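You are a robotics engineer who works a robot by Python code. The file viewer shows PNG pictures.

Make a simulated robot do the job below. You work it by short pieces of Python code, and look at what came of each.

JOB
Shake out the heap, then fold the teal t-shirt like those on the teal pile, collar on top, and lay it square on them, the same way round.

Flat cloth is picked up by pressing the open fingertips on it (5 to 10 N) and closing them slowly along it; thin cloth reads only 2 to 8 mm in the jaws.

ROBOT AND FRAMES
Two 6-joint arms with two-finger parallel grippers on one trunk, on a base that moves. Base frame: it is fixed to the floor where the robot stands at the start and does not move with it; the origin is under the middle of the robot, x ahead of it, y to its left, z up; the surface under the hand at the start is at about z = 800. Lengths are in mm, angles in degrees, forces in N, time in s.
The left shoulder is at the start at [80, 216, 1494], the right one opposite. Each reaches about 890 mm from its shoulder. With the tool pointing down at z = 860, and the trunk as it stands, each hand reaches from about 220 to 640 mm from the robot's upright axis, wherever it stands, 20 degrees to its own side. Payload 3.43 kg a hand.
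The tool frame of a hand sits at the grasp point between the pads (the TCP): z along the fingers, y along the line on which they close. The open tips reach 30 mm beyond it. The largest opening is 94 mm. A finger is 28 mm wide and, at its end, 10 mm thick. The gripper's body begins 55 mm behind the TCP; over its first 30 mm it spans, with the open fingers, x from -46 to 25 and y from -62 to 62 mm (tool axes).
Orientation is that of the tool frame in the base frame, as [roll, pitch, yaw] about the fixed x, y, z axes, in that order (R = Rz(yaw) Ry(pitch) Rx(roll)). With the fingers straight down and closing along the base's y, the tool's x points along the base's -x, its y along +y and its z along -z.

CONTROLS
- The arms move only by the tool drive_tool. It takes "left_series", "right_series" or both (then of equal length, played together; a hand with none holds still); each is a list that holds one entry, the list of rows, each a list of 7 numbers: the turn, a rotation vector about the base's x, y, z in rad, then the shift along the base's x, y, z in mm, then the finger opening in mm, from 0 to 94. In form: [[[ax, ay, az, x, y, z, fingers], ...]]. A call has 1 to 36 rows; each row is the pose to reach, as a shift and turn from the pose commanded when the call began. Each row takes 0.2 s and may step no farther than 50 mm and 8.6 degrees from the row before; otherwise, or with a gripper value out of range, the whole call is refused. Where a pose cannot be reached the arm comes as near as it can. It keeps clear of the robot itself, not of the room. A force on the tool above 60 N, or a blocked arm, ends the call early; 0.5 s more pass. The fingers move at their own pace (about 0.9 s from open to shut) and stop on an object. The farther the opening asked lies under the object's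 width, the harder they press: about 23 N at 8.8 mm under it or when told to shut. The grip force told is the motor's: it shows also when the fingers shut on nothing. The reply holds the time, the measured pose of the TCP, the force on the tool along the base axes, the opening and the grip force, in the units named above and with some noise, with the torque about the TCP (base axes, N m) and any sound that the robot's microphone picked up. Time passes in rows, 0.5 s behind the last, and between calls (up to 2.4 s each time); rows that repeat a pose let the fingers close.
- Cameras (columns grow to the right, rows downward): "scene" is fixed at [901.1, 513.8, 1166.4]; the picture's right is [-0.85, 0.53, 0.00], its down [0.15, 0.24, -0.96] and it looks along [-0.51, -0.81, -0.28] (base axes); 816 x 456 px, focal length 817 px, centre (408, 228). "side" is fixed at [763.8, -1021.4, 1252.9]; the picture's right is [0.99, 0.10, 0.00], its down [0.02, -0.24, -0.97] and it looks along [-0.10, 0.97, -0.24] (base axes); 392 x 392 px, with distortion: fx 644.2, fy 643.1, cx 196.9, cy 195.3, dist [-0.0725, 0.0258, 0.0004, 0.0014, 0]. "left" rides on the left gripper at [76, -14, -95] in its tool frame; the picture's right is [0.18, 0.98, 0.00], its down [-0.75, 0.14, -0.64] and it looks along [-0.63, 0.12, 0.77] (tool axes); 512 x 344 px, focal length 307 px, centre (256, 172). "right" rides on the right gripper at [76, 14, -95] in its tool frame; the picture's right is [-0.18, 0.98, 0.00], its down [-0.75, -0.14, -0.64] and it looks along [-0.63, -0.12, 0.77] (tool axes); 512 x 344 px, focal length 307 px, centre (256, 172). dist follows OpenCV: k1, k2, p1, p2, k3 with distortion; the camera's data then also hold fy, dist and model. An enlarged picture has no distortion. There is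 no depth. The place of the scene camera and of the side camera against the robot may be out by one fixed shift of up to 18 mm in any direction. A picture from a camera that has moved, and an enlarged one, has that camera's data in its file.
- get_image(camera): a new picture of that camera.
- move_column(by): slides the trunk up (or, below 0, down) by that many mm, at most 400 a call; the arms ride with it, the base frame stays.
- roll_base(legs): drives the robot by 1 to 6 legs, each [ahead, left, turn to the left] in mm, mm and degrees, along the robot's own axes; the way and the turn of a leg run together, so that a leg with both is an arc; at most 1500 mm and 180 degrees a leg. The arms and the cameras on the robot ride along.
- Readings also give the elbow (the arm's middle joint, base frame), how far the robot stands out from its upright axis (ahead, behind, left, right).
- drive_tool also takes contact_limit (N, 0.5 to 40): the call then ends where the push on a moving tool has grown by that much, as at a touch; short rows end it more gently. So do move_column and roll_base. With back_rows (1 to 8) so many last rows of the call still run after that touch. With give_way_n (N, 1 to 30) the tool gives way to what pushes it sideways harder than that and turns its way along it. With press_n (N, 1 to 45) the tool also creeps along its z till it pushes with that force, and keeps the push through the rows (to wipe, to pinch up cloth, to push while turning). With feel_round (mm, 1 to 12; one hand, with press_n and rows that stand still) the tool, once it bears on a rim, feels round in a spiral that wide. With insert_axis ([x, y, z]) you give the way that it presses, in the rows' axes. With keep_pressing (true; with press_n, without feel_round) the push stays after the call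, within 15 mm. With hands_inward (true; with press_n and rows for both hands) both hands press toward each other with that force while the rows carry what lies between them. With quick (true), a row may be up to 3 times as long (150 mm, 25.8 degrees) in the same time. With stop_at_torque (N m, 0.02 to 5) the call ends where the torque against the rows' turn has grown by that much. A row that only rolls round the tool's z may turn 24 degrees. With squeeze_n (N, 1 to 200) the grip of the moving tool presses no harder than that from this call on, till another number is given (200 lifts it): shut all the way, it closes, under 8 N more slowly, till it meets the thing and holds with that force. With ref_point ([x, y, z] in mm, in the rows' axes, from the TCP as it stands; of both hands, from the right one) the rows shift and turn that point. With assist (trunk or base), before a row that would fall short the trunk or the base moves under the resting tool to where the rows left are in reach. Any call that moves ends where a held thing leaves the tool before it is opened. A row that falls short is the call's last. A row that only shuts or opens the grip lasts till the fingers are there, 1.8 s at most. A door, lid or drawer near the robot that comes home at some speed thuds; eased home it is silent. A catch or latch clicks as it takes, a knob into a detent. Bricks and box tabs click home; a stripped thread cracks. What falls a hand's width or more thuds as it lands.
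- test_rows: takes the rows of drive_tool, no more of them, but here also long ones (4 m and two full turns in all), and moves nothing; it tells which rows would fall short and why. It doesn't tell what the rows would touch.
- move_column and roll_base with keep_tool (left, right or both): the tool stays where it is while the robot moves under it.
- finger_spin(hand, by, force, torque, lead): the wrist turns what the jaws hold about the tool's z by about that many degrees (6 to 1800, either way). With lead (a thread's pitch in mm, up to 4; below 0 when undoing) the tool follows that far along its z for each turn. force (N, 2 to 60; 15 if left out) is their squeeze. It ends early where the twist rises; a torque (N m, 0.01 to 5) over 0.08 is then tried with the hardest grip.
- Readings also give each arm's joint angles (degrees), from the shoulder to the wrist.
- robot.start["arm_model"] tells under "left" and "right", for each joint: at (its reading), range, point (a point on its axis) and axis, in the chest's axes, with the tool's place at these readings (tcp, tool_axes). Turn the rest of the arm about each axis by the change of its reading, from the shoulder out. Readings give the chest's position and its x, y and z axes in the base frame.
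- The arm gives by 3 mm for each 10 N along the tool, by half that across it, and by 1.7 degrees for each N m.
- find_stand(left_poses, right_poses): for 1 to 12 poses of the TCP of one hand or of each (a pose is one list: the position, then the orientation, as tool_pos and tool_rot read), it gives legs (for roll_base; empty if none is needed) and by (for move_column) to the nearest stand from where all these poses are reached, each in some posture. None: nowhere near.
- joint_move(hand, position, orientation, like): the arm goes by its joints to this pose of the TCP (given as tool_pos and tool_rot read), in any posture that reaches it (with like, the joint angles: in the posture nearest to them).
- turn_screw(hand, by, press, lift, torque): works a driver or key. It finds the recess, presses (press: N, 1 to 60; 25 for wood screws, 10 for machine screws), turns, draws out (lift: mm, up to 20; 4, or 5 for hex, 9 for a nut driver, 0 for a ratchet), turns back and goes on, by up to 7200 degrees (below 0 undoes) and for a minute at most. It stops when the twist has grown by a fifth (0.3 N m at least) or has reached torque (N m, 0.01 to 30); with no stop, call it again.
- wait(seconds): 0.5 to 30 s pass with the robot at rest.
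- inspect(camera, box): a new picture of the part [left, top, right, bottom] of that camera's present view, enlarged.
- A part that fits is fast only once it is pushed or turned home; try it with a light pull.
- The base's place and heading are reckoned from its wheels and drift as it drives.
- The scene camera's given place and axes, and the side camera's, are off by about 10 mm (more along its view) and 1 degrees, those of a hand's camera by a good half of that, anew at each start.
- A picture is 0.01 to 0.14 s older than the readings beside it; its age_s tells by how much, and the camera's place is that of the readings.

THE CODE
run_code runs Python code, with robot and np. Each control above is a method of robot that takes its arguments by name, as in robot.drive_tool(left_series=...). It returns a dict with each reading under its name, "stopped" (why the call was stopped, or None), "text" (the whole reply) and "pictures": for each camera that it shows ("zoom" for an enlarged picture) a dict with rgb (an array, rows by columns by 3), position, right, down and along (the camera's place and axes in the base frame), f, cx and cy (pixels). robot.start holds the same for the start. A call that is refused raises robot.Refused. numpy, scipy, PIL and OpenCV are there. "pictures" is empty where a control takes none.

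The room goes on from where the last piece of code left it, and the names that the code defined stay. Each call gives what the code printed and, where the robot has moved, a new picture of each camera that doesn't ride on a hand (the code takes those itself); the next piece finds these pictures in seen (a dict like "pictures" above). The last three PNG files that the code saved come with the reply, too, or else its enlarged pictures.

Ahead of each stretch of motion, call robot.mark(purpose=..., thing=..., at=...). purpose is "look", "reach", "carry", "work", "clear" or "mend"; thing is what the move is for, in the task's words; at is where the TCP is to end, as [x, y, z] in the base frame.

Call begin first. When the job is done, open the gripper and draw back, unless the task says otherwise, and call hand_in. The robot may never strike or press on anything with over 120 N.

Request:
begin()

```text
The code runs in /workdir/runs/start0.
clock: 0.0
left_tool_pos: [616.2, 188.4, 1108.8]
left_tool_rot: [-180.0, 0.0, -180.0]
left_contact_force: [0.0, 0.0, 0.0]
left_torque: [0.0, 0.0, 0.0]
left_gripper_width: 94.0
left_grasp_force: 0.0
left_joint angles: [-2.9, 33.9, 0.0, 81.0, 0.0, -114.9, 3.0]
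left_elbow: [313.0, 204.0, 1214.0]
right_tool_pos: [539.2, -274.0, 1036.5]
right_tool_rot: [180.0, 0.0, 180.0]
right_contact_force: [0.0, 0.0, 0.0]
right_torque: [0.0, 0.0, 0.0]
right_gripper_width: 94.0
right_grasp_force: 0.2
right_joint angles: [7.2, 18.9, 0.0, 91.9, 0.0, -110.9, -7.3]
right_elbow: [231.0, -235.0, 1163.0]
trunk travel left (down, up): [-825.0, 15.0]
robot x, y, heading: [0.4, -0.9, -0.1]
stands out: [660.0, 330.0, 300.0, 340.0]
chest position: [0.4, 0.0, 1493.8]
chest axes: [[1.0, 0.0, -0.0003], [0.0, 1.0, 0.0], [0.0003, 0.0, 1.0]]
at 0 s; pictures: scene, side
```

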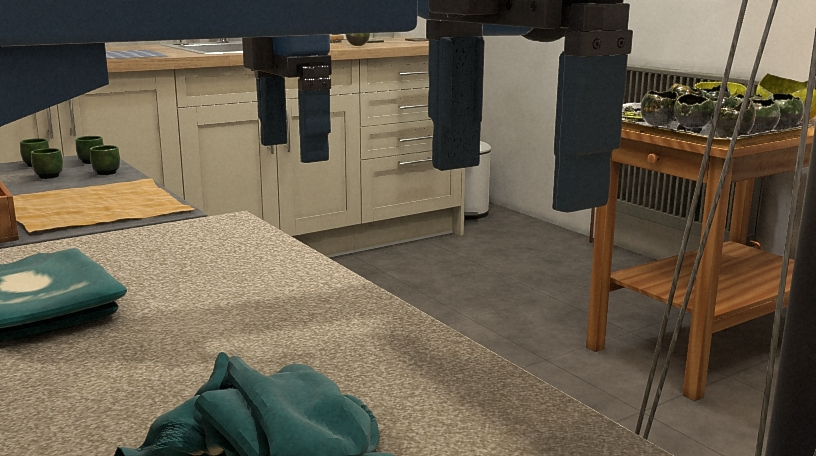

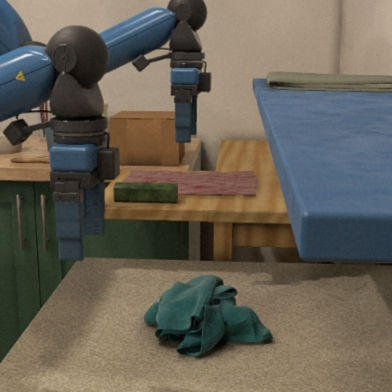

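```python
from PIL import Image
import cv2, json
print(robot.start.keys())
print(robot.start['arm_model'])
for k,v in robot.start['pictures'].items():
    print(k,{a:b for a,b in v.items() if a!='rgb'})
P={}
for c in ['left','right']:
    r=robot.get_image(camera=c); print(r['text'])
    p=r['pictures'][c]; P[c]=p
    print({a:b for a,b in p.items() if a!='rgb'})
    Image.fromarray(p['rgb']).resize((1024,688),Image.LANCZOS).save(c+'.png')
```

```text
dict_keys(['stopped', 'text', 'clock', 'left_tool_pos', 'left_tool_rot', 'left_contact_force', 'left_torque', 'left_gripper_width', 'left_grasp_force', 'left_joint angles', 'left_elbow', 'right_tool_pos', 'right_tool_rot', 'right_contact_force', 'right_torque', 'right_gripper_width', 'right_grasp_force', 'right_joint angles', 'right_elbow', 'trunk travel left (down, up)', 'robot x, y, heading', 'stands out', 'chest position', 'chest axes', 'pictures', 'arm_model'])
{'left': {'at': [-2.89, 33.93, 0.0, 80.99, 0.04, -114.92, 2.95], 'range': [[-107.0, 107.0], [-66.0, 124.0], [0.0, 0.0], [2.0, 147.0], [-164.0, 164.0], [-115.0, 115.0], [-172.0, 172.0]], 'point': [[79.6, 215.7, 102.1], [79.6, 215.7, 0.2], [140.2, 212.6, -90.0], [312.4, 203.9, -279.8], [420.0, 198.5, -270.5], [615.6, 188.6, -179.5], [615.6, 188.6, -249.5]], 'axis': [[-0.0003, 0.0, 1.0], [-0.0504, -0.9987, 0.0], [0.0, 0.0, 0.0], [-0.0504, -0.9987, 0.0], [-0.9057, 0.0457, -0.4215], [-0.0507, -0.9987, 0.0006], [-0.0001, 0.0006, 1.0]], 'slides': [False, False, False, False, False, False, False], 'tcp': [615.6, 188.5, -384.5], 'tool_axes': [[-1.0, -0.0008, -0.0001], [-0.0008, 1.0, -0.0006], [0.0001, -0.0006, -1.0]]}, 'right': {'at': [7.25, 18.93, 0.0, 91.95, 0.0, -110.85, -7.26], 'range': [[-107.0, 107.0], [-66.0, 124.0], [0.0, 0.0], [2.0, 147.0], [-164.0, 164.0], [-115.0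, 115.0], [-172.0, 172.0]], 'point': [[79.6, -215.6, 102.1], [79.6, -215.6, 0.2], [114.6, -220.1, -102.6], [231.1, -234.9, -330.5], [338.3, -248.5, -328.9], [538.5, -274.0, -251.8], [538.5, -274.0, -321.8]], 'axis': [[0.0003, 0.0, -1.0], [-0.1261, -0.992, 0.0], [0.0, 0.0, 0.0], [-0.1261, -0.992, 0.0], [0.9267, -0.1179, 0.3567], [-0.1262, -0.992, 0.0], [0.0008, -0.0001, -1.0]], 'slides': [False, False, False, False, False, False, False], 'tcp': [538.6, -274.0, -456.8], 'tool_axes': [[-1.0, -0.0001, -0.0008], [-0.0001, 1.0, -0.0001], [0.0008, -0.0001, -1.0]]}}
scene {'position': array([ 901.1,  513.8, 1166.4]), 'right': array([-0.8476,  0.5307,  0.    ]), 'down': array([ 0.1493,  0.2384, -0.9596]), 'along': array([-0.5093, -0.8133, -0.2813]), 'f': 817.0, 'cx': 408.0, 'cy': 228.0, 'age_s': 0.093}
right {'position': array([ 462.9, -260.4, 1132. ]), 'right': array([ 0.1847,  0.9828, -0.001 ]), 'down': array([ 0.7542, -0.141 ,  0.6414]), 'along': array([ 0.6302, -0.1193, -0.7672]), 'f': 306.8, 'cx': 256.0, 'cy': 172.0, 'age_s': 0.043}
left {'position': array([ 540.1,  174.6, 1203.2]), 'right': array([-1.841e-01,  9.829e-01, -9.000e-04]), 'down': array([0.7548, 0.1419, 0.6405]), 'along': array([ 0.6297,  0.1173, -0.7679]), 'f': 306.8, 'cx': 256.0, 'cy': 172.0, 'age_s': 0.042}
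side {'position': array([  763.8, -1021.4,  1252.9]), 'right': array([0.995 , 0.0994, 0.    ]), 'down': array([ 0.0241, -0.2412, -0.9702]), 'along': array([-0.0965,  0.9654, -0.2424]), 'f': 644.2, 'cx': 196.9, 'cy': 195.3, 'fy': 643.1, 'dist': array([-0.0725,  0.0258,  0.0004,  0.0014,  0.    ]), 'model': 'radial', 'age_s': 0.069}
taken
{'position': array([ 540.1,  174.6, 1203.2]), 'right': array([-1.841e-01,  9.829e-01, -9.000e-04]), 'down': array([0.7548, 0.1419, 0.6405]), 'along': array([ 0.6297,  0.1173, -0.7679]), 'f': 306.8, 'cx': 256.0, 'cy': 172.0, 'age_s': 0.042}
taken
{'position': array([ 462.9, -260.4, 1132. ]), 'right': array([ 0.1847,  0.9828, -0.001 ]), 'down': array([ 0.7542, -0.141 ,  0.6414]), 'along': array([ 0.6302, -0.1193, -0.7672]), 'f': 306.8, 'cx': 256.0, 'cy': 172.0, 'age_s': 0.043}
at 0 s; pictures: left.png, right.png
```

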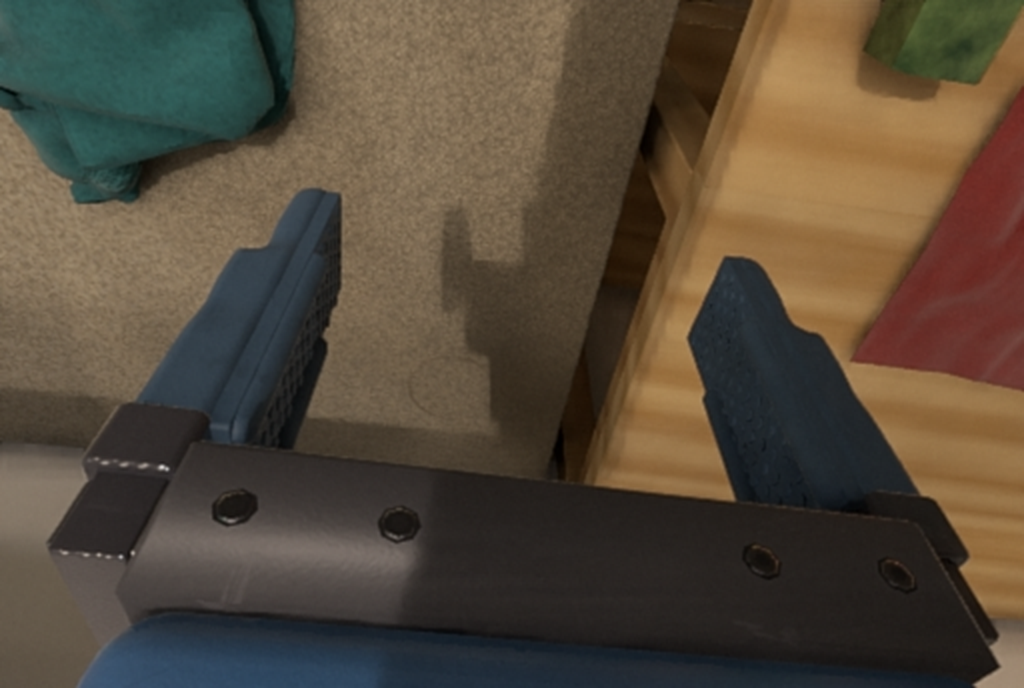

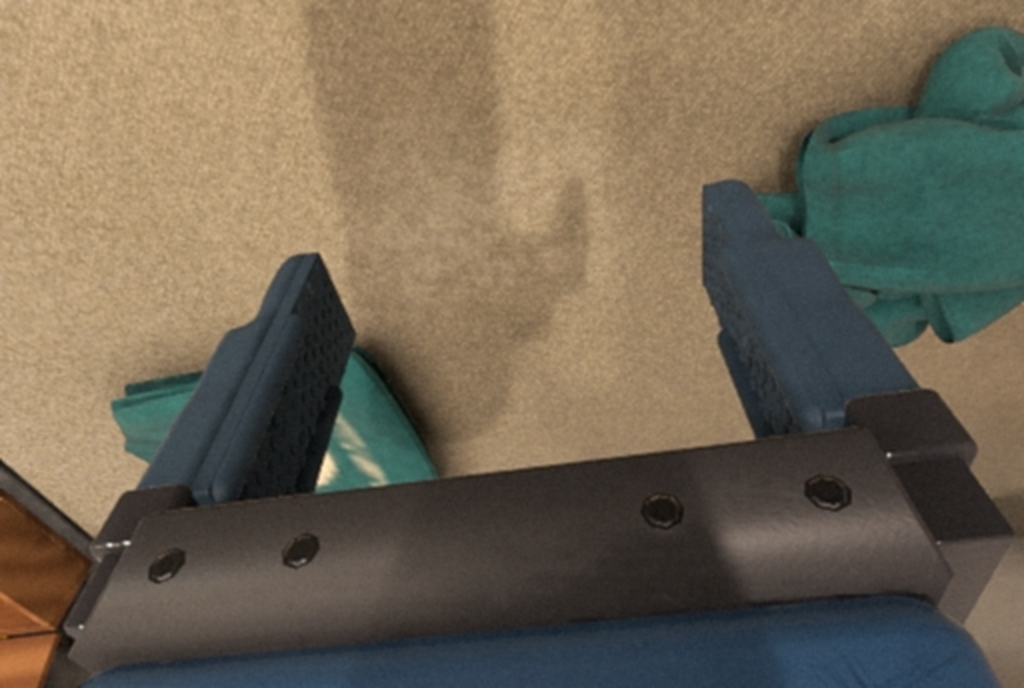

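```python
def ray(p,u,v):
    fy=p.get('fy',p['f'])
    x=(u-p['cx'])/p['f']; y=(v-p['cy'])/fy
    if 'dist' in p:
        K=np.array([[p['f'],0,p['cx']],[0,fy,p['cy']],[0,0,1.]])
        x,y=cv2.undistortPoints(np.array([[[u,v]]],float),K,np.array(p['dist']))[0,0]
    d=np.array(p['right'])*x+np.array(p['down'])*y+np.array(p['along'])
    return d/np.linalg.norm(d)
def onz(p,u,v,z=800):
    d=ray(p,u,v); o=np.array(p['position']); return o+d*(z-o[2])/d[2]
def proj(p,X):
    X=np.asarray(X,float); D=X-np.array(p['position'])
    zz=D@np.array(p['along']); x=D@np.array(p['right'])/zz; y=D@np.array(p['down'])/zz
    if 'dist' in p:
        k1,k2,p1,p2,k3=p['dist']; r2=x*x+y*y; s=1+k1*r2+k2*r2*r2+k3*r2**3
        x,y=x*s+2*p1*x*y+p2*(r2+2*x*x), y*s+p1*(r2+2*y*y)+2*p2*x*y
    u=p['cx']+p['f']*x; v=p['cy']+p.get('fy',p['f'])*y
    u=np.where(zz>1,u,-1e4)
    return np.stack([u,v],-1)
def tri(obs):
    A=np.zeros((3,3));b=np.zeros(3)
    for p,u,v in obs:
        d=ray(p,u,v);M=np.eye(3)-np.outer(d,d);A+=M;b+=M@np.array(p['position'])
    X=np.linalg.solve(A,b)
    return X,[round(float(np.linalg.norm(np.cross(X-np.array(p['position']),ray(p,u,v)))),1) for p,u,v in obs]
def ortho(p,z=800,xr=(250,1250),yr=(-800,500),s=1.0,grid=100):
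    # picture: up = +x, left = +y
    xs=np.arange(xr[1],xr[0],-1/s); ys=np.arange(yr[1],yr[0],-1/s)
    Y,X=np.meshgrid(ys,xs)
    uv=proj(p,np.stack([X,Y,np.full_like(X,z)],-1)).astype(np.float32)
    im=cv2.remap(p['rgb'],uv[...,0],uv[...,1],cv2.INTER_CUBIC)
    im=np.ascontiguousarray(im)
    if grid:
        ov=im.copy()
        for x in range(int(np.ceil(xr[0]/grid)*grid),int(xr[1])+1,grid):
            r=int((xr[1]-x)*s); cv2.line(ov,(0,r),(im.shape[1],r),(255,255,0),1)
        for y in range(int(np.ceil(yr[0]/grid)*grid),int(yr[1])+1,grid):
            c=int((yr[1]-y)*s); cv2.line(ov,(c,0),(c,im.shape[0]),(255,255,0),1)
        im=cv2.addWeighted(ov,0.35,im,0.65,0)
        for x in range(int(np.ceil(xr[0]/grid)*grid),int(xr[1])+1,grid):
            r=int((xr[1]-x)*s);cv2.putText(im,str(x),(2,r-2),0,0.42,(255,255,255),1)
        for y in range(int(np.ceil(yr[0]/grid)*grid),int(yr[1])+1,grid):
            c=int((yr[1]-y)*s);cv2.putText(im,str(y),(c+2,12),0,0.42,(255,255,255),1)
    return im
def save(im,n): Image.fromarray(im).save(n)
S0=robot.start['pictures']
save(np.vstack([np.hstack([ortho(S0['scene'],s=0.6),ortho(S0['side'],s=0.6)]),np.hstack([ortho(P['left'],s=0.6),ortho(P['right'],s=0.6)])]),'o.png')
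r=robot.inspect(camera='scene',box=[0,200,200,360]); save(r['pictures']['zoom']['rgb'],'z1.png'); print(r['pictures']['zoom']['rgb'].shape)
r=robot.inspect(camera='side',box=[120,250,300,380]); save(r['pictures']['zoom']['rgb'],'z2.png')
```

```text
(456, 816, 3)
at 0 s; pictures: o.png, z1.png, z2.png
```

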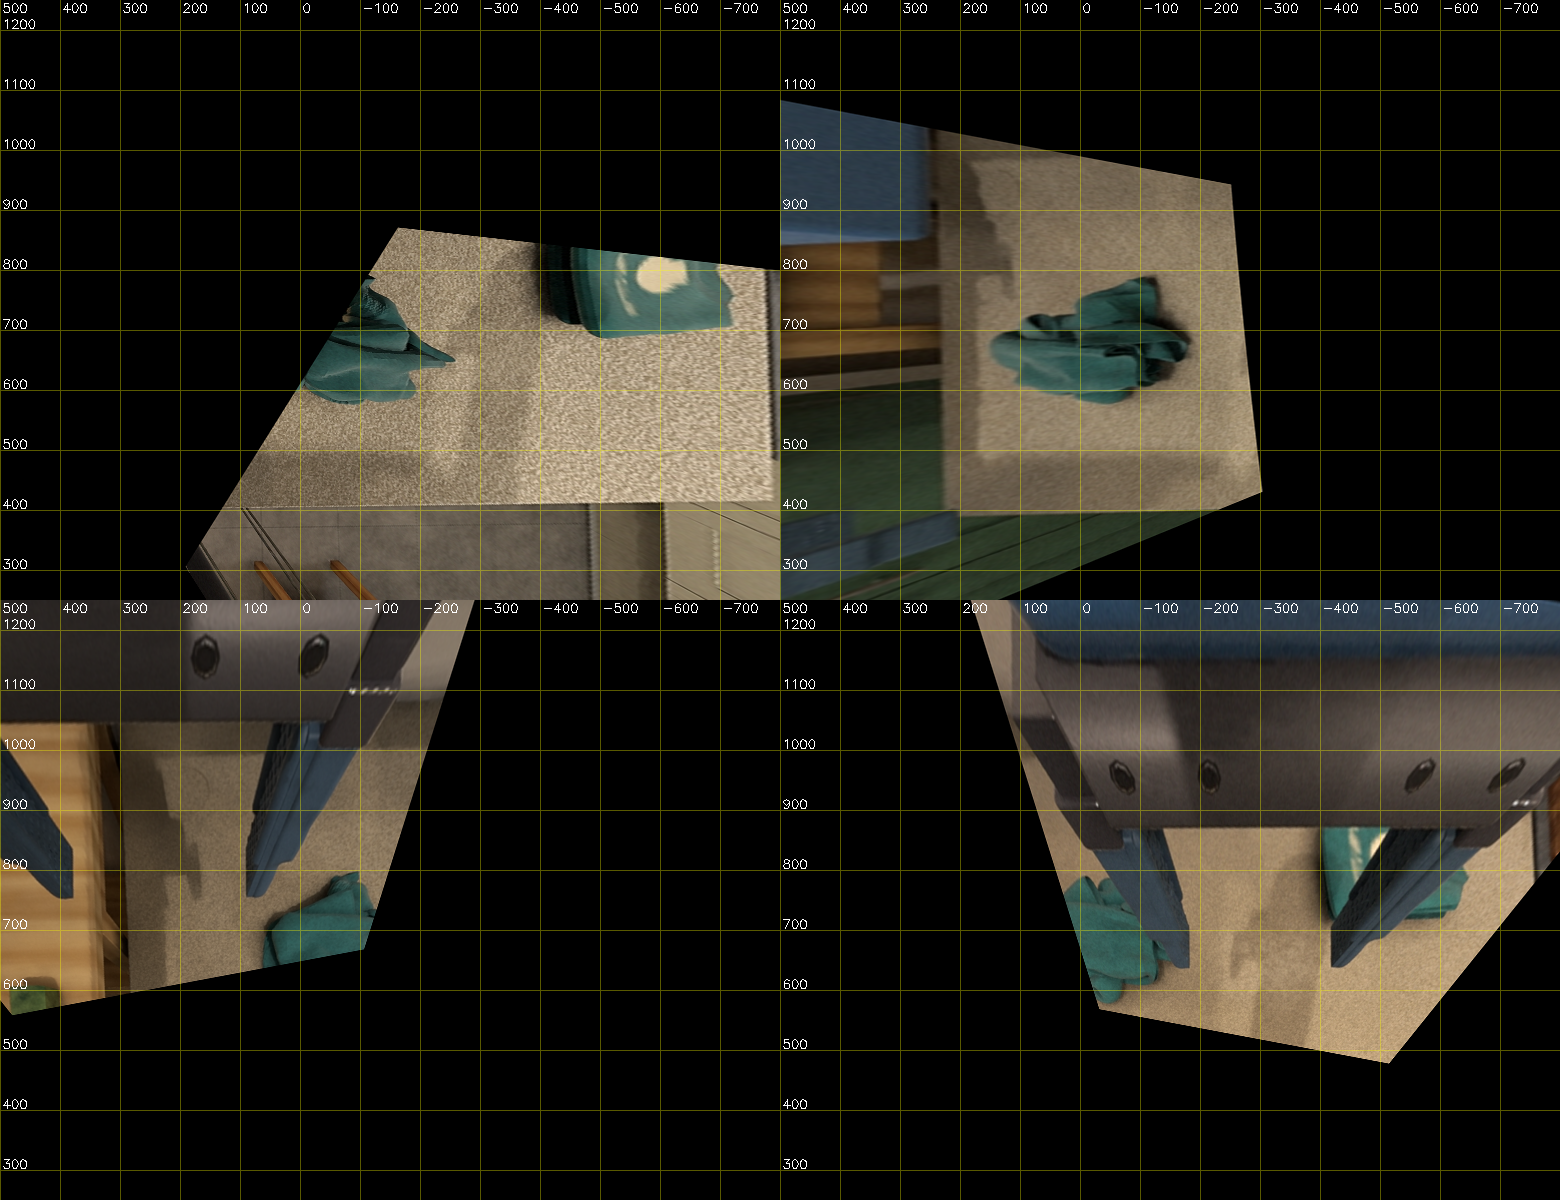

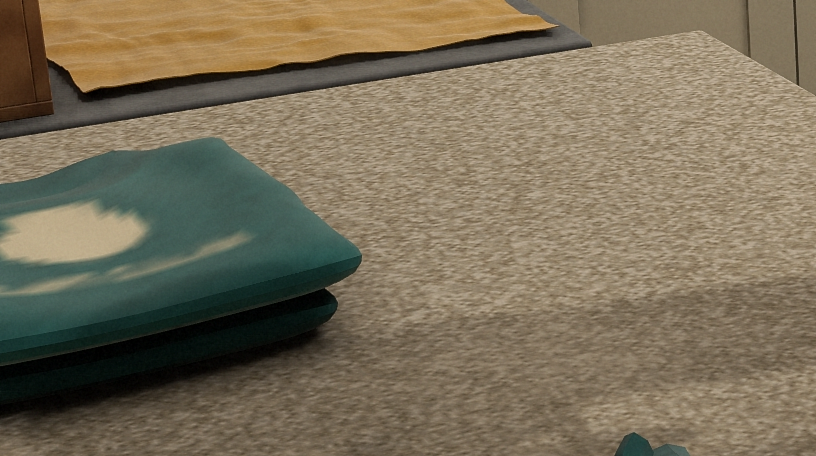

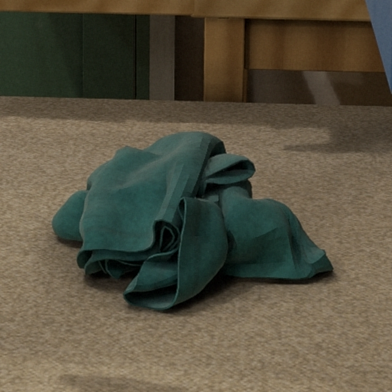

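```python
import time
def zoom(cam,box):
    return robot.inspect(camera=cam,box=[int(b) for b in box])['pictures']['zoom']
SZ={'scene':(816,456),'side':(392,392),'left':(512,344),'right':(512,344)}
def hires(cam,n=2,box=None):
    # mosaic of n x n enlarged pictures, merged in one pinhole picture
    base=robot.get_image(camera=cam)['pictures'][cam]
    W,H=SZ[cam]
    if box is None: box=[0,0,W,H]
    k=n
    tw,th=W/k,H/k
    nx=int(np.ceil((box[2]-box[0])/tw-1e-6)); ny=int(np.ceil((box[3]-box[1])/th-1e-6))
    Wo,Ho=int((box[2]-box[0])*k),int((box[3]-box[1])*k)
    q=dict(position=base['position'],right=base['right'],down=base['down'],along=base['along'],f=base['f']*k,cx=(base['cx']-box[0])*k,cy=(base['cy']-box[1])*k)
    U,V=np.meshgrid(np.arange(Wo),np.arange(Ho))
    D=((U-q['cx'])/q['f'])[...,None]*np.array(q['right'])+((V-q['cy'])/q['f'])[...,None]*np.array(q['down'])+np.array(q['along'])
    X=np.array(q['position'])+D*500
    uv=proj(base,X).astype(np.float32)
    out=cv2.remap(base['rgb'],uv[...,0],uv[...,1],cv2.INTER_CUBIC)
    for i in range(nx):
        for j in range(ny):
            l=min(box[0]+i*tw,W-tw); t=min(box[1]+j*th,H-th)
            z=zoom(cam,[round(l),round(t),round(l+tw),round(t+th)])
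            zz=dict(z); zz['position']=q['position']
            uv=proj(zz,X).astype(np.float32)
            h,w=z['rgb'].shape[:2]
            m=(uv[...,0]>=0)&(uv[...,0]<=w-1)&(uv[...,1]>=0)&(uv[...,1]<=h-1)
            im=cv2.remap(z['rgb'],uv[...,0],uv[...,1],cv2.INTER_LINEAR)
            out[m]=im[m]
    q['rgb']=out
    return q
def flip(q):
    h,w=q['rgb'].shape[:2]
    r=dict(q); r['rgb']=np.ascontiguousarray(q['rgb'][::-1,::-1]); r['right']=-np.array(q['right']); r['down']=-np.array(q['down']); r['cx']=w-1-q['cx']; r['cy']=h-1-q['cy']; return r
def gam(im,g=0.7): return (255*(im/255.)**g).astype(np.uint8)
t=time.time()
z=zoom('side',[120,250,300,380]); print({a:b for a,b in z.items() if a!='rgb'})
A=hires('side',3); print(time.time()-t); save(A['rgb'],'a.png')
B=hires('scene',2); save(B['rgb'],'b.png')
C=flip(hires('right',3)); save(C['rgb'],'c.png'); print(time.time()-t)
```

```text
{'position': array([  763.8, -1021.4,  1252.9]), 'right': array([0.995 , 0.0994, 0.    ]), 'down': array([ 0.0241, -0.2412, -0.9702]), 'along': array([-0.0965,  0.9654, -0.2424]), 'f': 1393.0, 'cx': 167.6, 'cy': -41.1, 'age_s': 0.069}
3.381969451904297
11.097892761230469
at 0 s; pictures: a.png, b.png, c.png
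```

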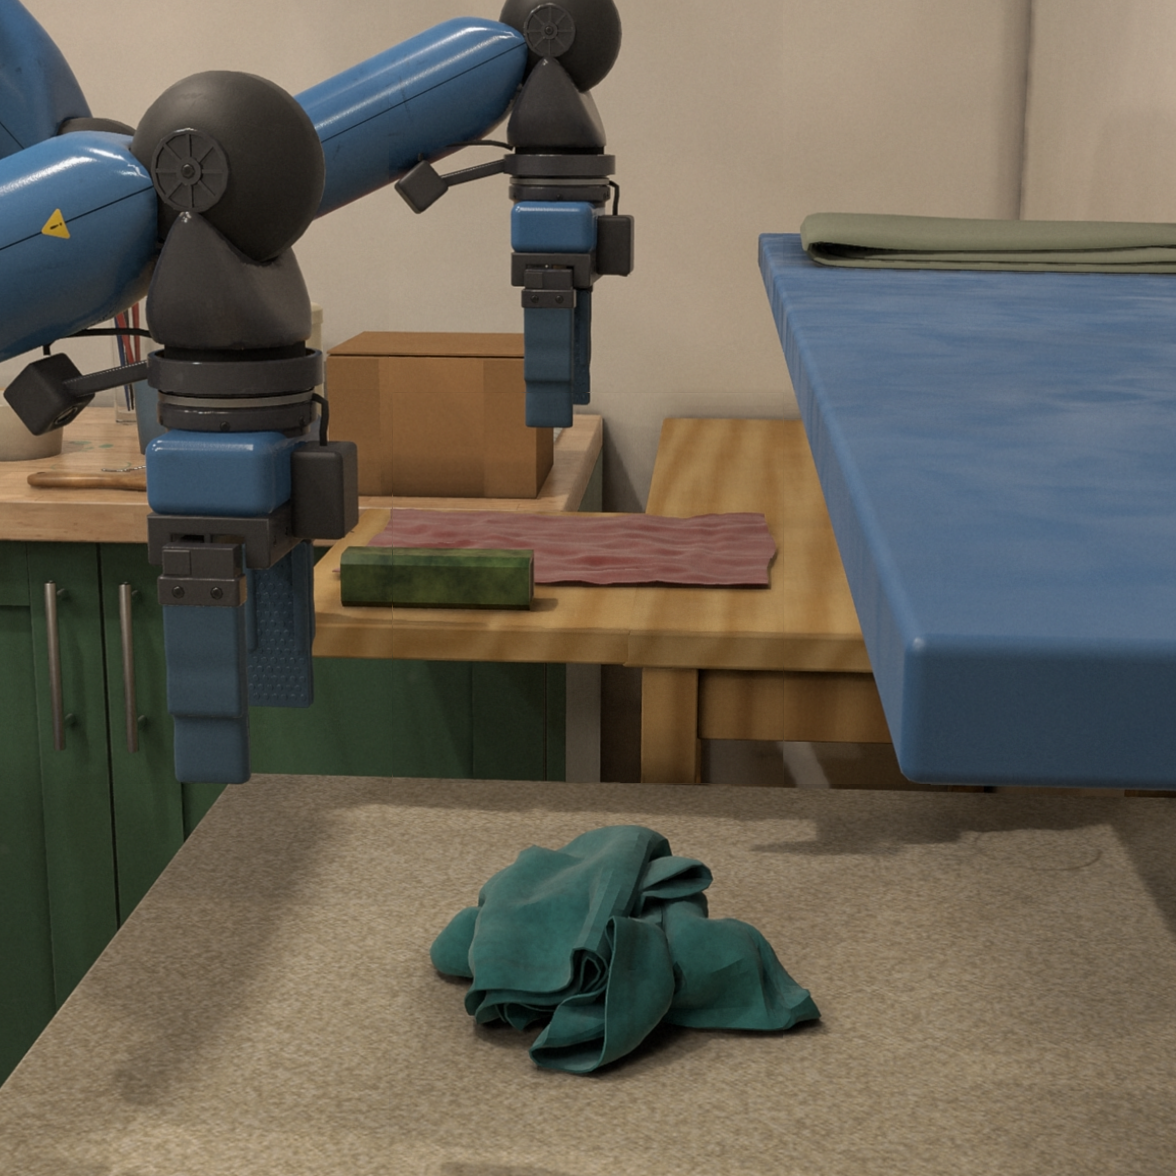

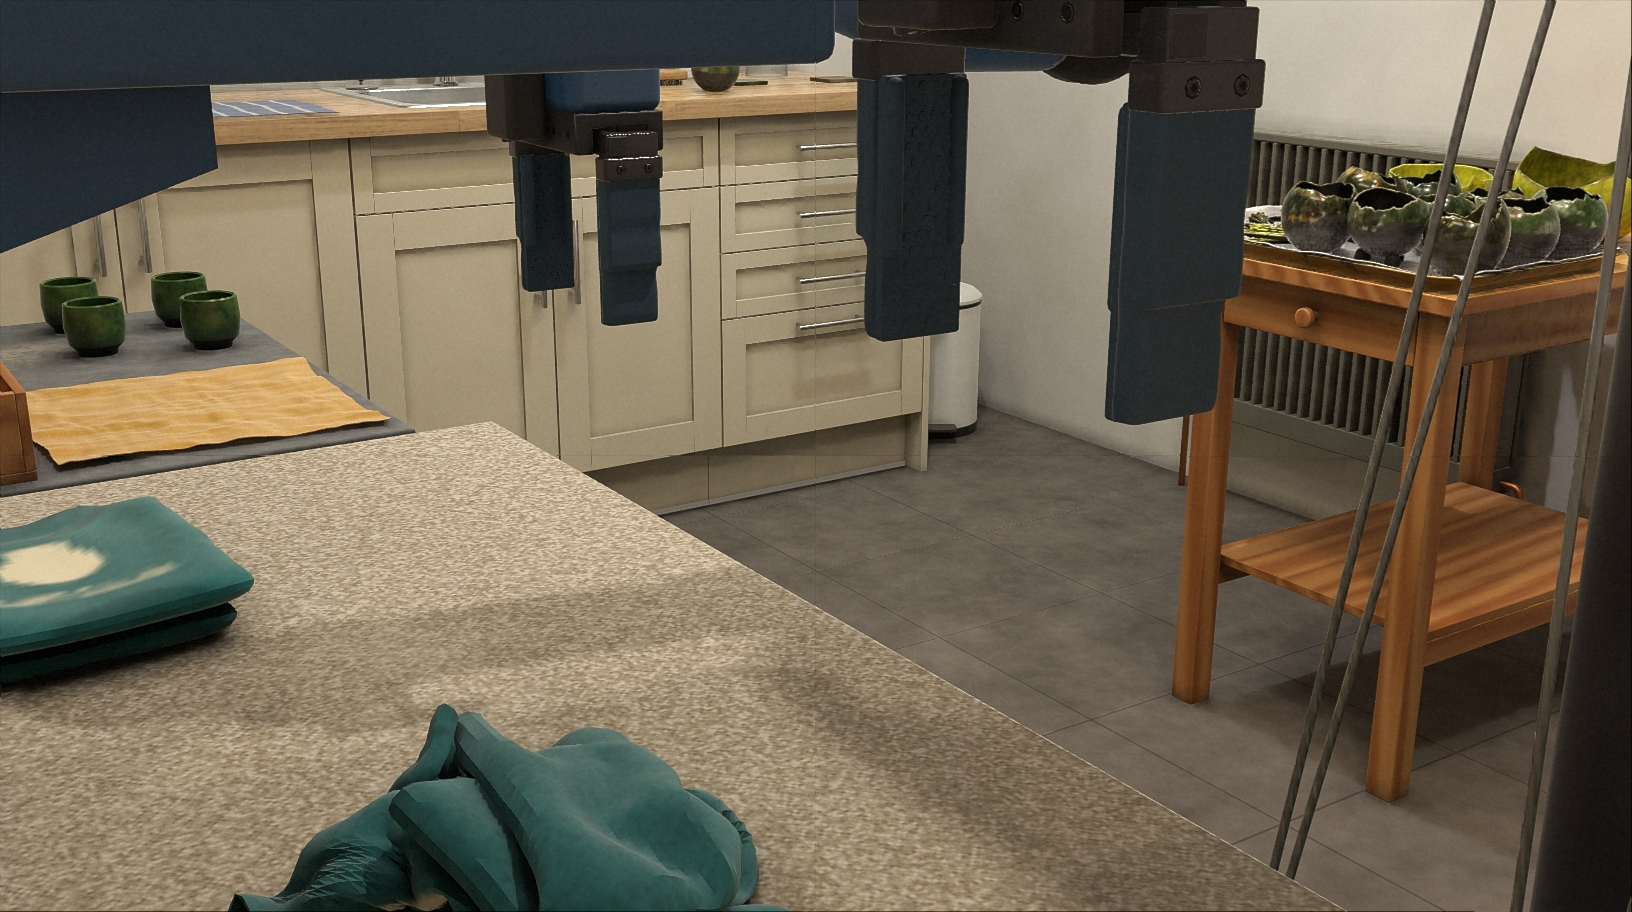

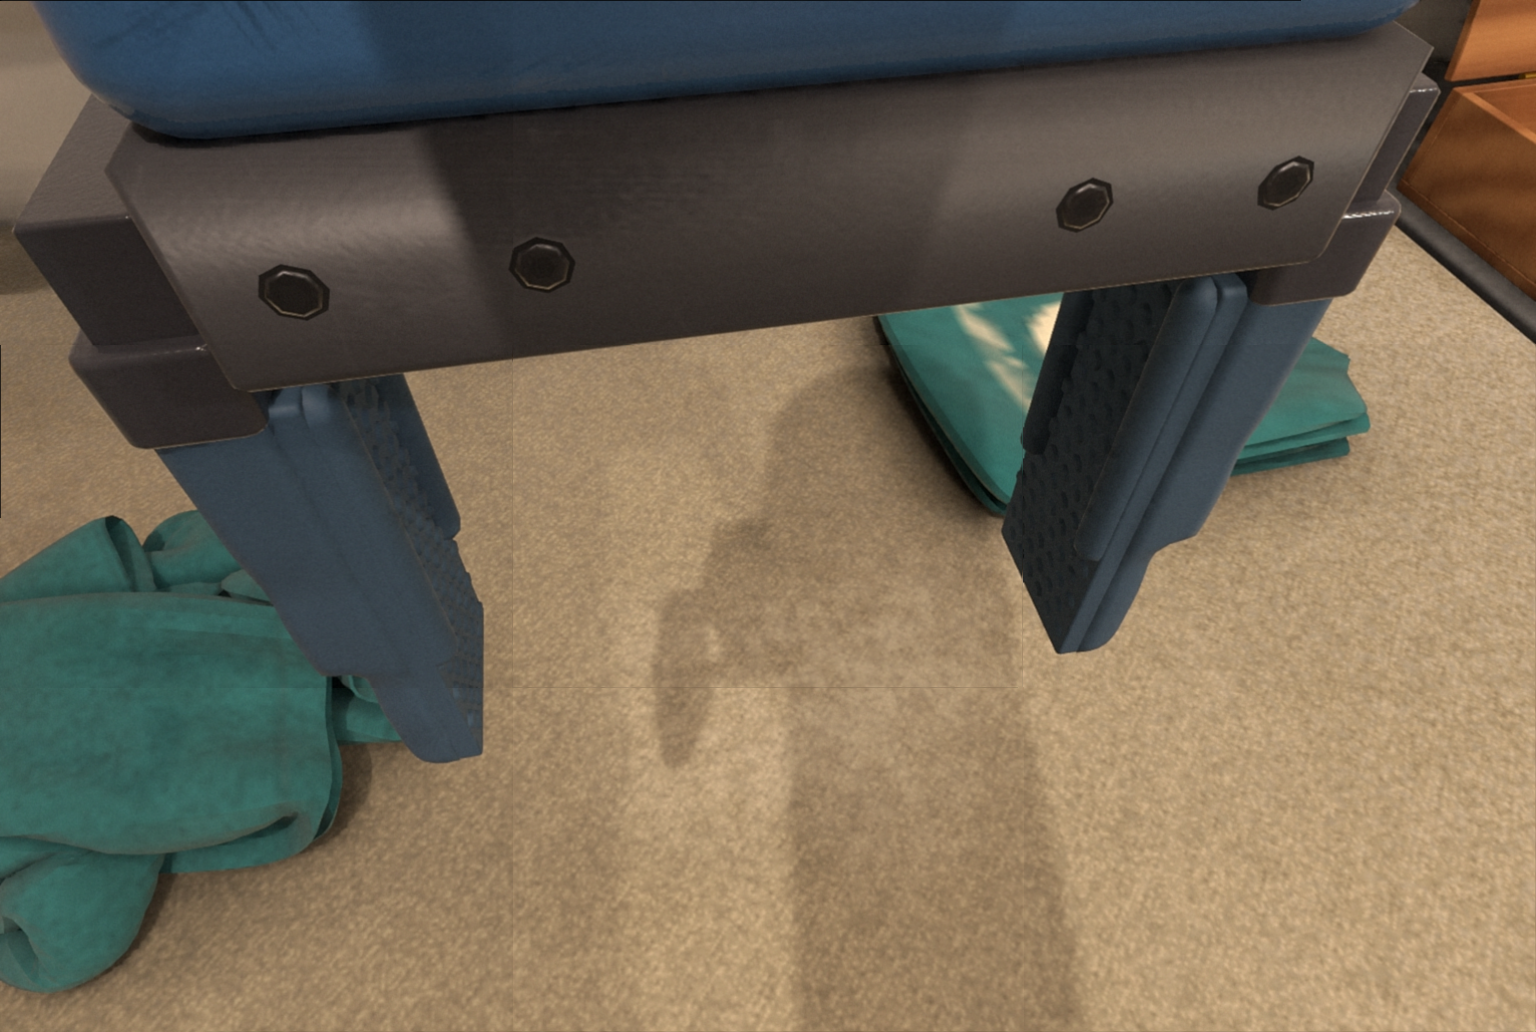

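```python
for nm,T in [('L',(616.2,188.4,1108.8)),('R',(539.2,-274,1036.5))]:
    for sy in (-57,57):
        for sx in (-14,14):
            X=np.array(T)+[sx,sy,-30]
            print(nm,sx,sy,proj(A,X).round(),proj(B,X).round())
print('shelf far corner bottom',tri([(A,760,266),(B,833,58)]))
print('table corner L',onz(A,232,774),'R',onz(B,492,422))
print('far table', onz(A,1110,825),onz(A,1170,900))
for z in (1140,1150,1160,1170,1180): print(z,onz(A,915,637,z).round(),onz(A,760,236,z).round(),onz(A,910,780,z-20).round())
print('pile corner',tri([(B,152,497),(C,1368,415)]), tri([(B,253,578),(C,1010,505)]))
L0=flip(hires('left',3)); save(L0['rgb'],'c.png')
z=zoom('side',[135,265,285,365]); save(gam(cv2.resize(z['rgb'],None,fx=2,fy=2,interpolation=cv2.INTER_CUBIC)),'z.png')
H=hires('side',6,[135,265,285,365]); save(gam(H['rgb'],0.6),'z.png')
```

```text
L -14 -57 [514. 399.] [985. 283.]
L 14 -57 [560. 400.] [908. 292.]
L -14 57 [538. 374.] [1275.  354.]
L 14 57 [580. 374.] [1190.  369.]
R -14 -57 [155. 758.] [586. 272.]
R 14 -57 [226. 761.] [540. 276.]
R -14 57 [237. 674.] [680. 305.]
R 14 57 [298. 676.] [630. 310.]
shelf far corner bottom (array([ 746.35378705,  271.26310688, 1150.85864925]), [2.3, 2.3])
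table corner L [388.88443931 220.30140071 800.        ] R [ 418.32162402 -780.97496591  800.        ]
far table [981.03689526 181.06187954 800.        ] [996.62079588  60.79706278 800.        ]
1140 [ 794. -610. 1140.] [ 741.  700. 1140.] [ 791. -647. 1120.]
1150 [ 791. -647. 1150.] [ 743.  548. 1150.] [ 789. -675. 1130.]
1160 [ 788. -683. 1160.] [ 745.  395. 1160.] [ 787. -703. 1140.]
1170 [ 786. -720. 1170.] [ 747.  243. 1170.] [ 785. -731. 1150.]
1180 [ 783. -756. 1180.] [ 749.   90. 1180.] [ 783. -760. 1160.]
pile corner (array([ 723.41443643, -600.97355269,  830.31549184]), [3.7, 3.7]) (array([ 702.79920193, -415.02478935,  828.30997621]), [3.7, 3.7])
at 0 s; pictures: c.png, z.png
```

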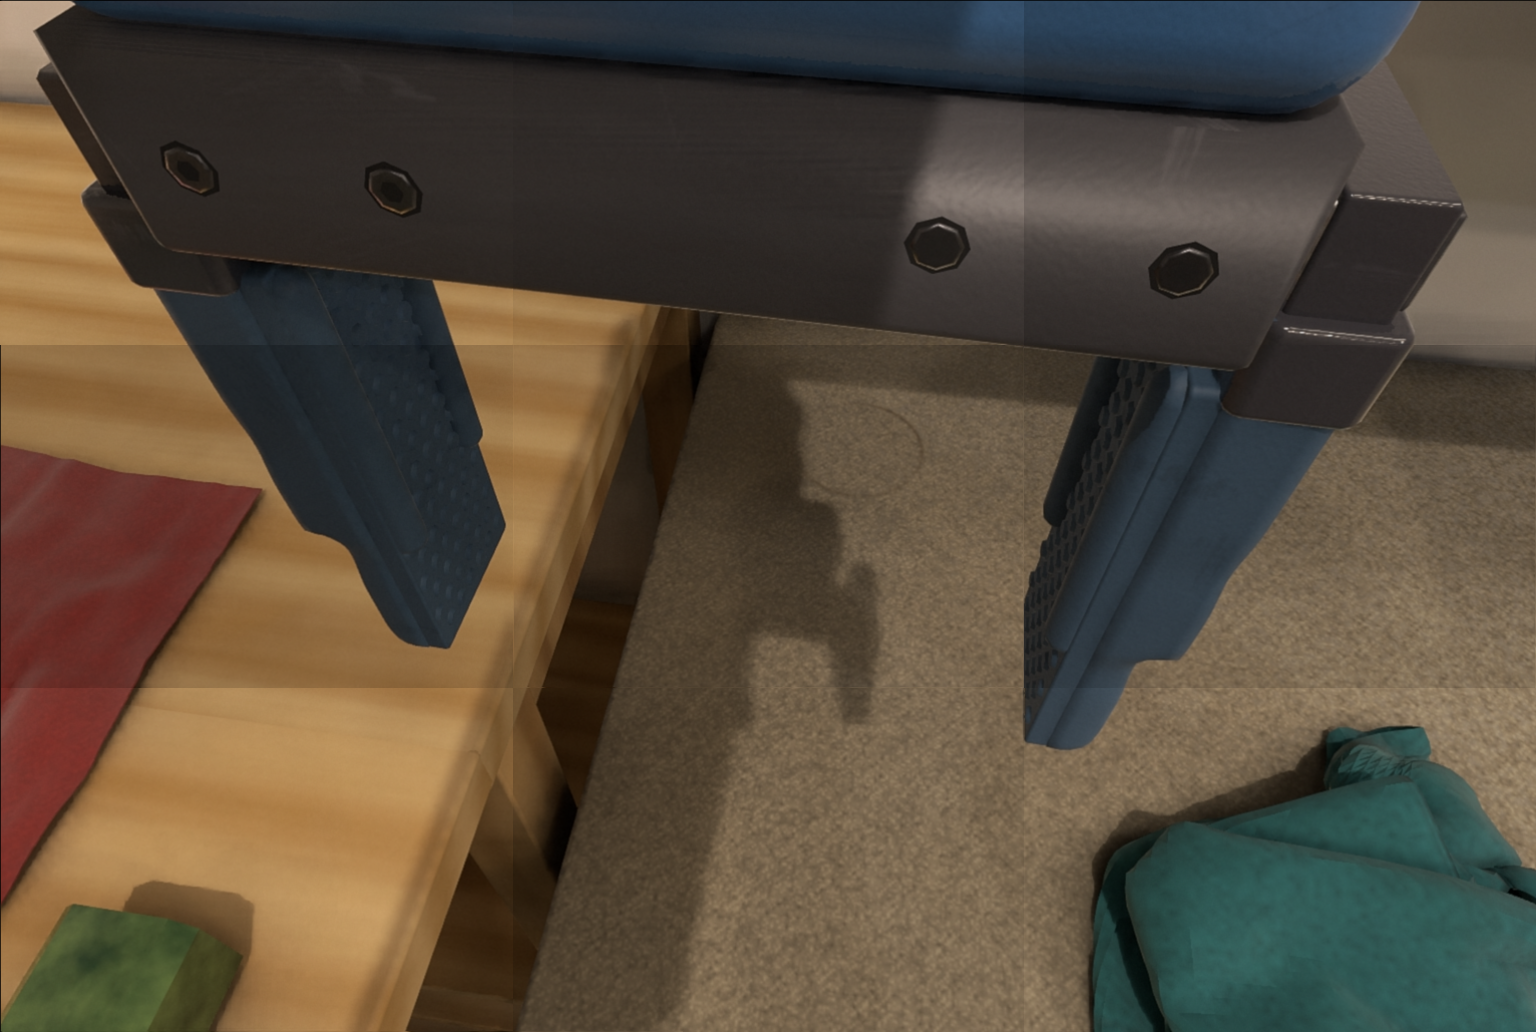

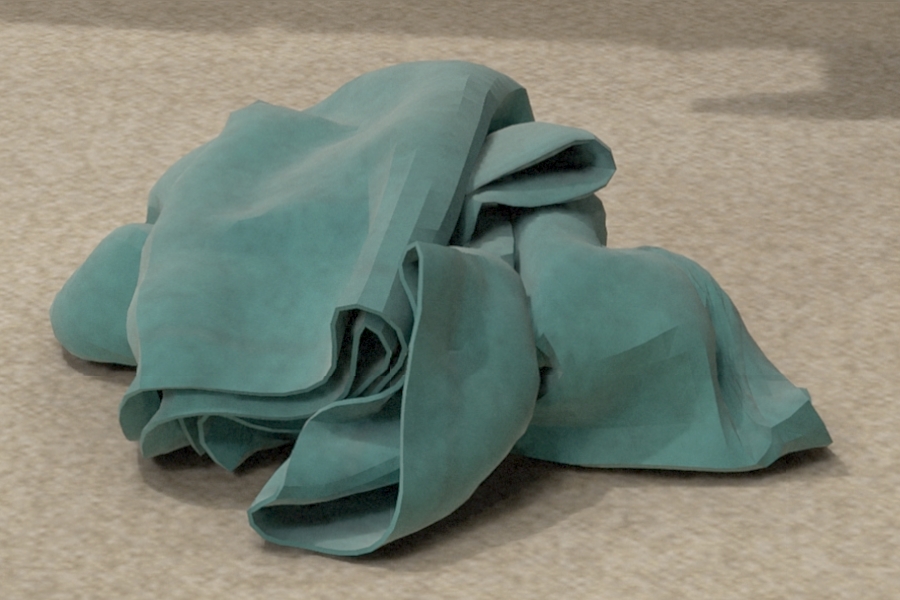

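```python
from scipy.spatial.transform import Rotation as Rot, Slerp
from scipy.optimize import least_squares
def corr(p,c):
    q=dict(p); R=Rot.from_rotvec(c[3:6]).as_matrix()
    q['position']=np.array(p['position'])+c[:3]
    for k in ('right','down','along'): q[k]=R@np.array(p[k])
    return q
TL=np.array((616.2,188.4,1108.8)); TR=np.array((539.2,-274,1036.5))
obs={'side':[(A,TL+[-14,-57,-30],(526,426)),(A,TL+[14,-57,-30],(573,427)),(A,TR+[-14,-57,-30],(175,782)),(A,TR+[14,-57,-30],(249,783)),(A,TR+[14,47,-30],(314,706))],
 'scene':[(B,TL+[14,-47,-30],(878,342)),(B,TL+[-14,-47,-30],(959,332)),(B,TL+[14,57,-30],(1122,425)),(B,TL+[-14,57,-30],(1214,410)),(B,TR+[14,57,-30],(606,326)),(B,TR+[-14,57,-30],(658,321)),(B,TR+[14,-47,-30],(527,291)),(B,TR+[-14,-47,-30],(574,287))]}
CAL={}
def fitcal(n):
    def f(c):
        r=[(proj(corr(p,c),X)-uv)/3 for p,X,uv in obs[n]]
        return np.concatenate(r+[c[:3]/12,c[3:]/0.012])
    s=least_squares(f,np.zeros(6),x_scale=[10,10,10,.01,.01,.01]); CAL[n]=s.x; print(n,s.x.round(4),(s.fun[:-6]*3).round(1))
fitcal('side');fitcal('scene')
Ac=corr(A,CAL['side']);Bc=corr(B,CAL['scene'])
print('shelf far corner bottom',tri([(Ac,760,266),(Bc,833,58)]))
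print('table corner L',onz(Ac,232,774),onz(Ac,0,1085),'R',onz(Bc,492,422),onz(Bc,1345,911))
for z in (1160,1170,1180,1190): print(z,onz(Ac,915,637,z).round(),onz(Ac,760,236,z).round(),onz(Ac,910,780,z-20).round())
print('pile corner',tri([(Bc,152,497),(C,1368,415)]), tri([(Bc,253,578),(C,1010,505)]))
print('left edge of table from left cam',onz(L0,715,320),onz(L0,520,1030), 'back',onz(L0,1500,365), 'right edge', onz(C,1395,225),onz(C,1535,345))
for z in (780,790,800,810): print(z,onz(Bc,0,495,z).round(),onz(C,1535,345,z).round(),onz(Ac,985,790,z).round(),onz(L0,715,320,z).round())
# arm model
AM=robot.start['arm_model']
def fk(h,q,chest=np.array([0.4,0,1493.8]),Rc=np.eye(3)):
    m=AM[h]; R=np.eye(3); t=np.zeros(3); pts=[]
    for i in range(7):
        p=np.array(m['point'][i]); a=np.array(m['axis'][i])
        pts.append(R@p+t)
        if np.linalg.norm(a)<.5: continue
        Ri=Rot.from_rotvec(a/np.linalg.norm(a)*np.radians(q[i]-m['at'][i])).as_matrix()
        t=t+R@(p-Ri@p); R=R@Ri
    T=R@np.array(m['tcp'])+t; Rt=R@np.array(m['tool_axes']).T
    return Rc@T+chest,Rc@Rt,np.array(pts)@Rc.T+chest
print(fk('left',robot.start['left_joint angles']))
```

```text
side [-6.8453e+00 -6.3654e+00  5.3460e-01  1.3500e-02  1.9000e-03  0.0000e+00] [ 1.3 -0.6 -0.1 -0.9  2.5 -0.5 -1.3  0.8 -2.3  0.6]
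scene [-1.43451e+01  7.65080e+00  1.64509e+01  1.13000e-02  1.30000e-03
  6.50000e-03] [ 0.8 -1.3 -1.4 -1.8  3.   1.  -2.2  0.3  0.4  0.9 -1.4  0.   0.4  1.
  0.2  0.2]
shelf far corner bottom (array([ 739.26174751,  287.53962564, 1166.44720212]), [1.2, 1.2])
table corner L [365.58385341 271.81656942 800.        ] [ 383.79576549 -197.72319365  800.        ] R [ 408.75839496 -780.75039165  800.        ] [375.95476664 124.9774216  800.        ]
1160 [ 783. -669. 1160.] [ 733.  770. 1160.] [ 781. -694. 1140.]
1170 [ 780. -707. 1170.] [ 735.  578. 1170.] [ 779. -723. 1150.]
1180 [ 777. -746. 1180.] [ 738.  386. 1180.] [ 777. -753. 1160.]
1190 [ 775. -784. 1190.] [ 740.  193. 1190.] [ 775. -782. 1170.]
pile corner (array([ 716.64813177, -592.82878661,  835.50678264]), [1.7, 1.7]) (array([ 694.80979731, -409.95390815,  834.74398031]), [1.1, 1.1])
left edge of table from left cam [1037.02098486  303.99010933  800.        ] [596.63412872 282.5734453  800.        ] back [1087.18706333 -216.15934225  800.        ] right edge [ 899.23975888 -751.14439839  800.        ] [ 778.23978485 -755.10229691  800.        ]
780 [ 790. -841.  780.] [ 797. -785.  780.] [912. 348. 780.] [1062.  310.  780.]
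790 [ 792. -808.  790.] [ 788. -770.  790.] [908. 319. 790.] [1049.  307.  790.]
800 [ 795. -774.  800.] [ 778. -755.  800.] [905. 290. 800.] [1037.  304.  800.]
810 [ 797. -740.  810.] [ 769. -740.  810.] [902. 261. 810.] [1025.  301.  810.]
(array([ 615.89034036,  188.54174747, 1109.07196781]), array([[-9.99998710e-01, -1.79236685e-03,  1.31993004e-04],
       [-1.79230226e-03,  9.99998893e-01,  3.23458766e-05],
       [-1.32530784e-04,  3.21892553e-05, -1.00000018e+00]]), array([[  80.        ,  215.7       , 1595.9       ],
       [  80.        ,  215.70000534, 1494.        ],
       [ 140.55228155,  212.59182246, 1403.76824064],
       [ 312.65148503,  203.86680533, 1213.87798749],
       [ 420.25377652,  198.44786133, 1223.14037989],
       [ 615.88376796,  188.5121308 , 1314.07198995],
       [ 615.88600244,  188.55639416, 1244.07200398]]))
at 0 s; pictures: none, as the robot has not moved
```

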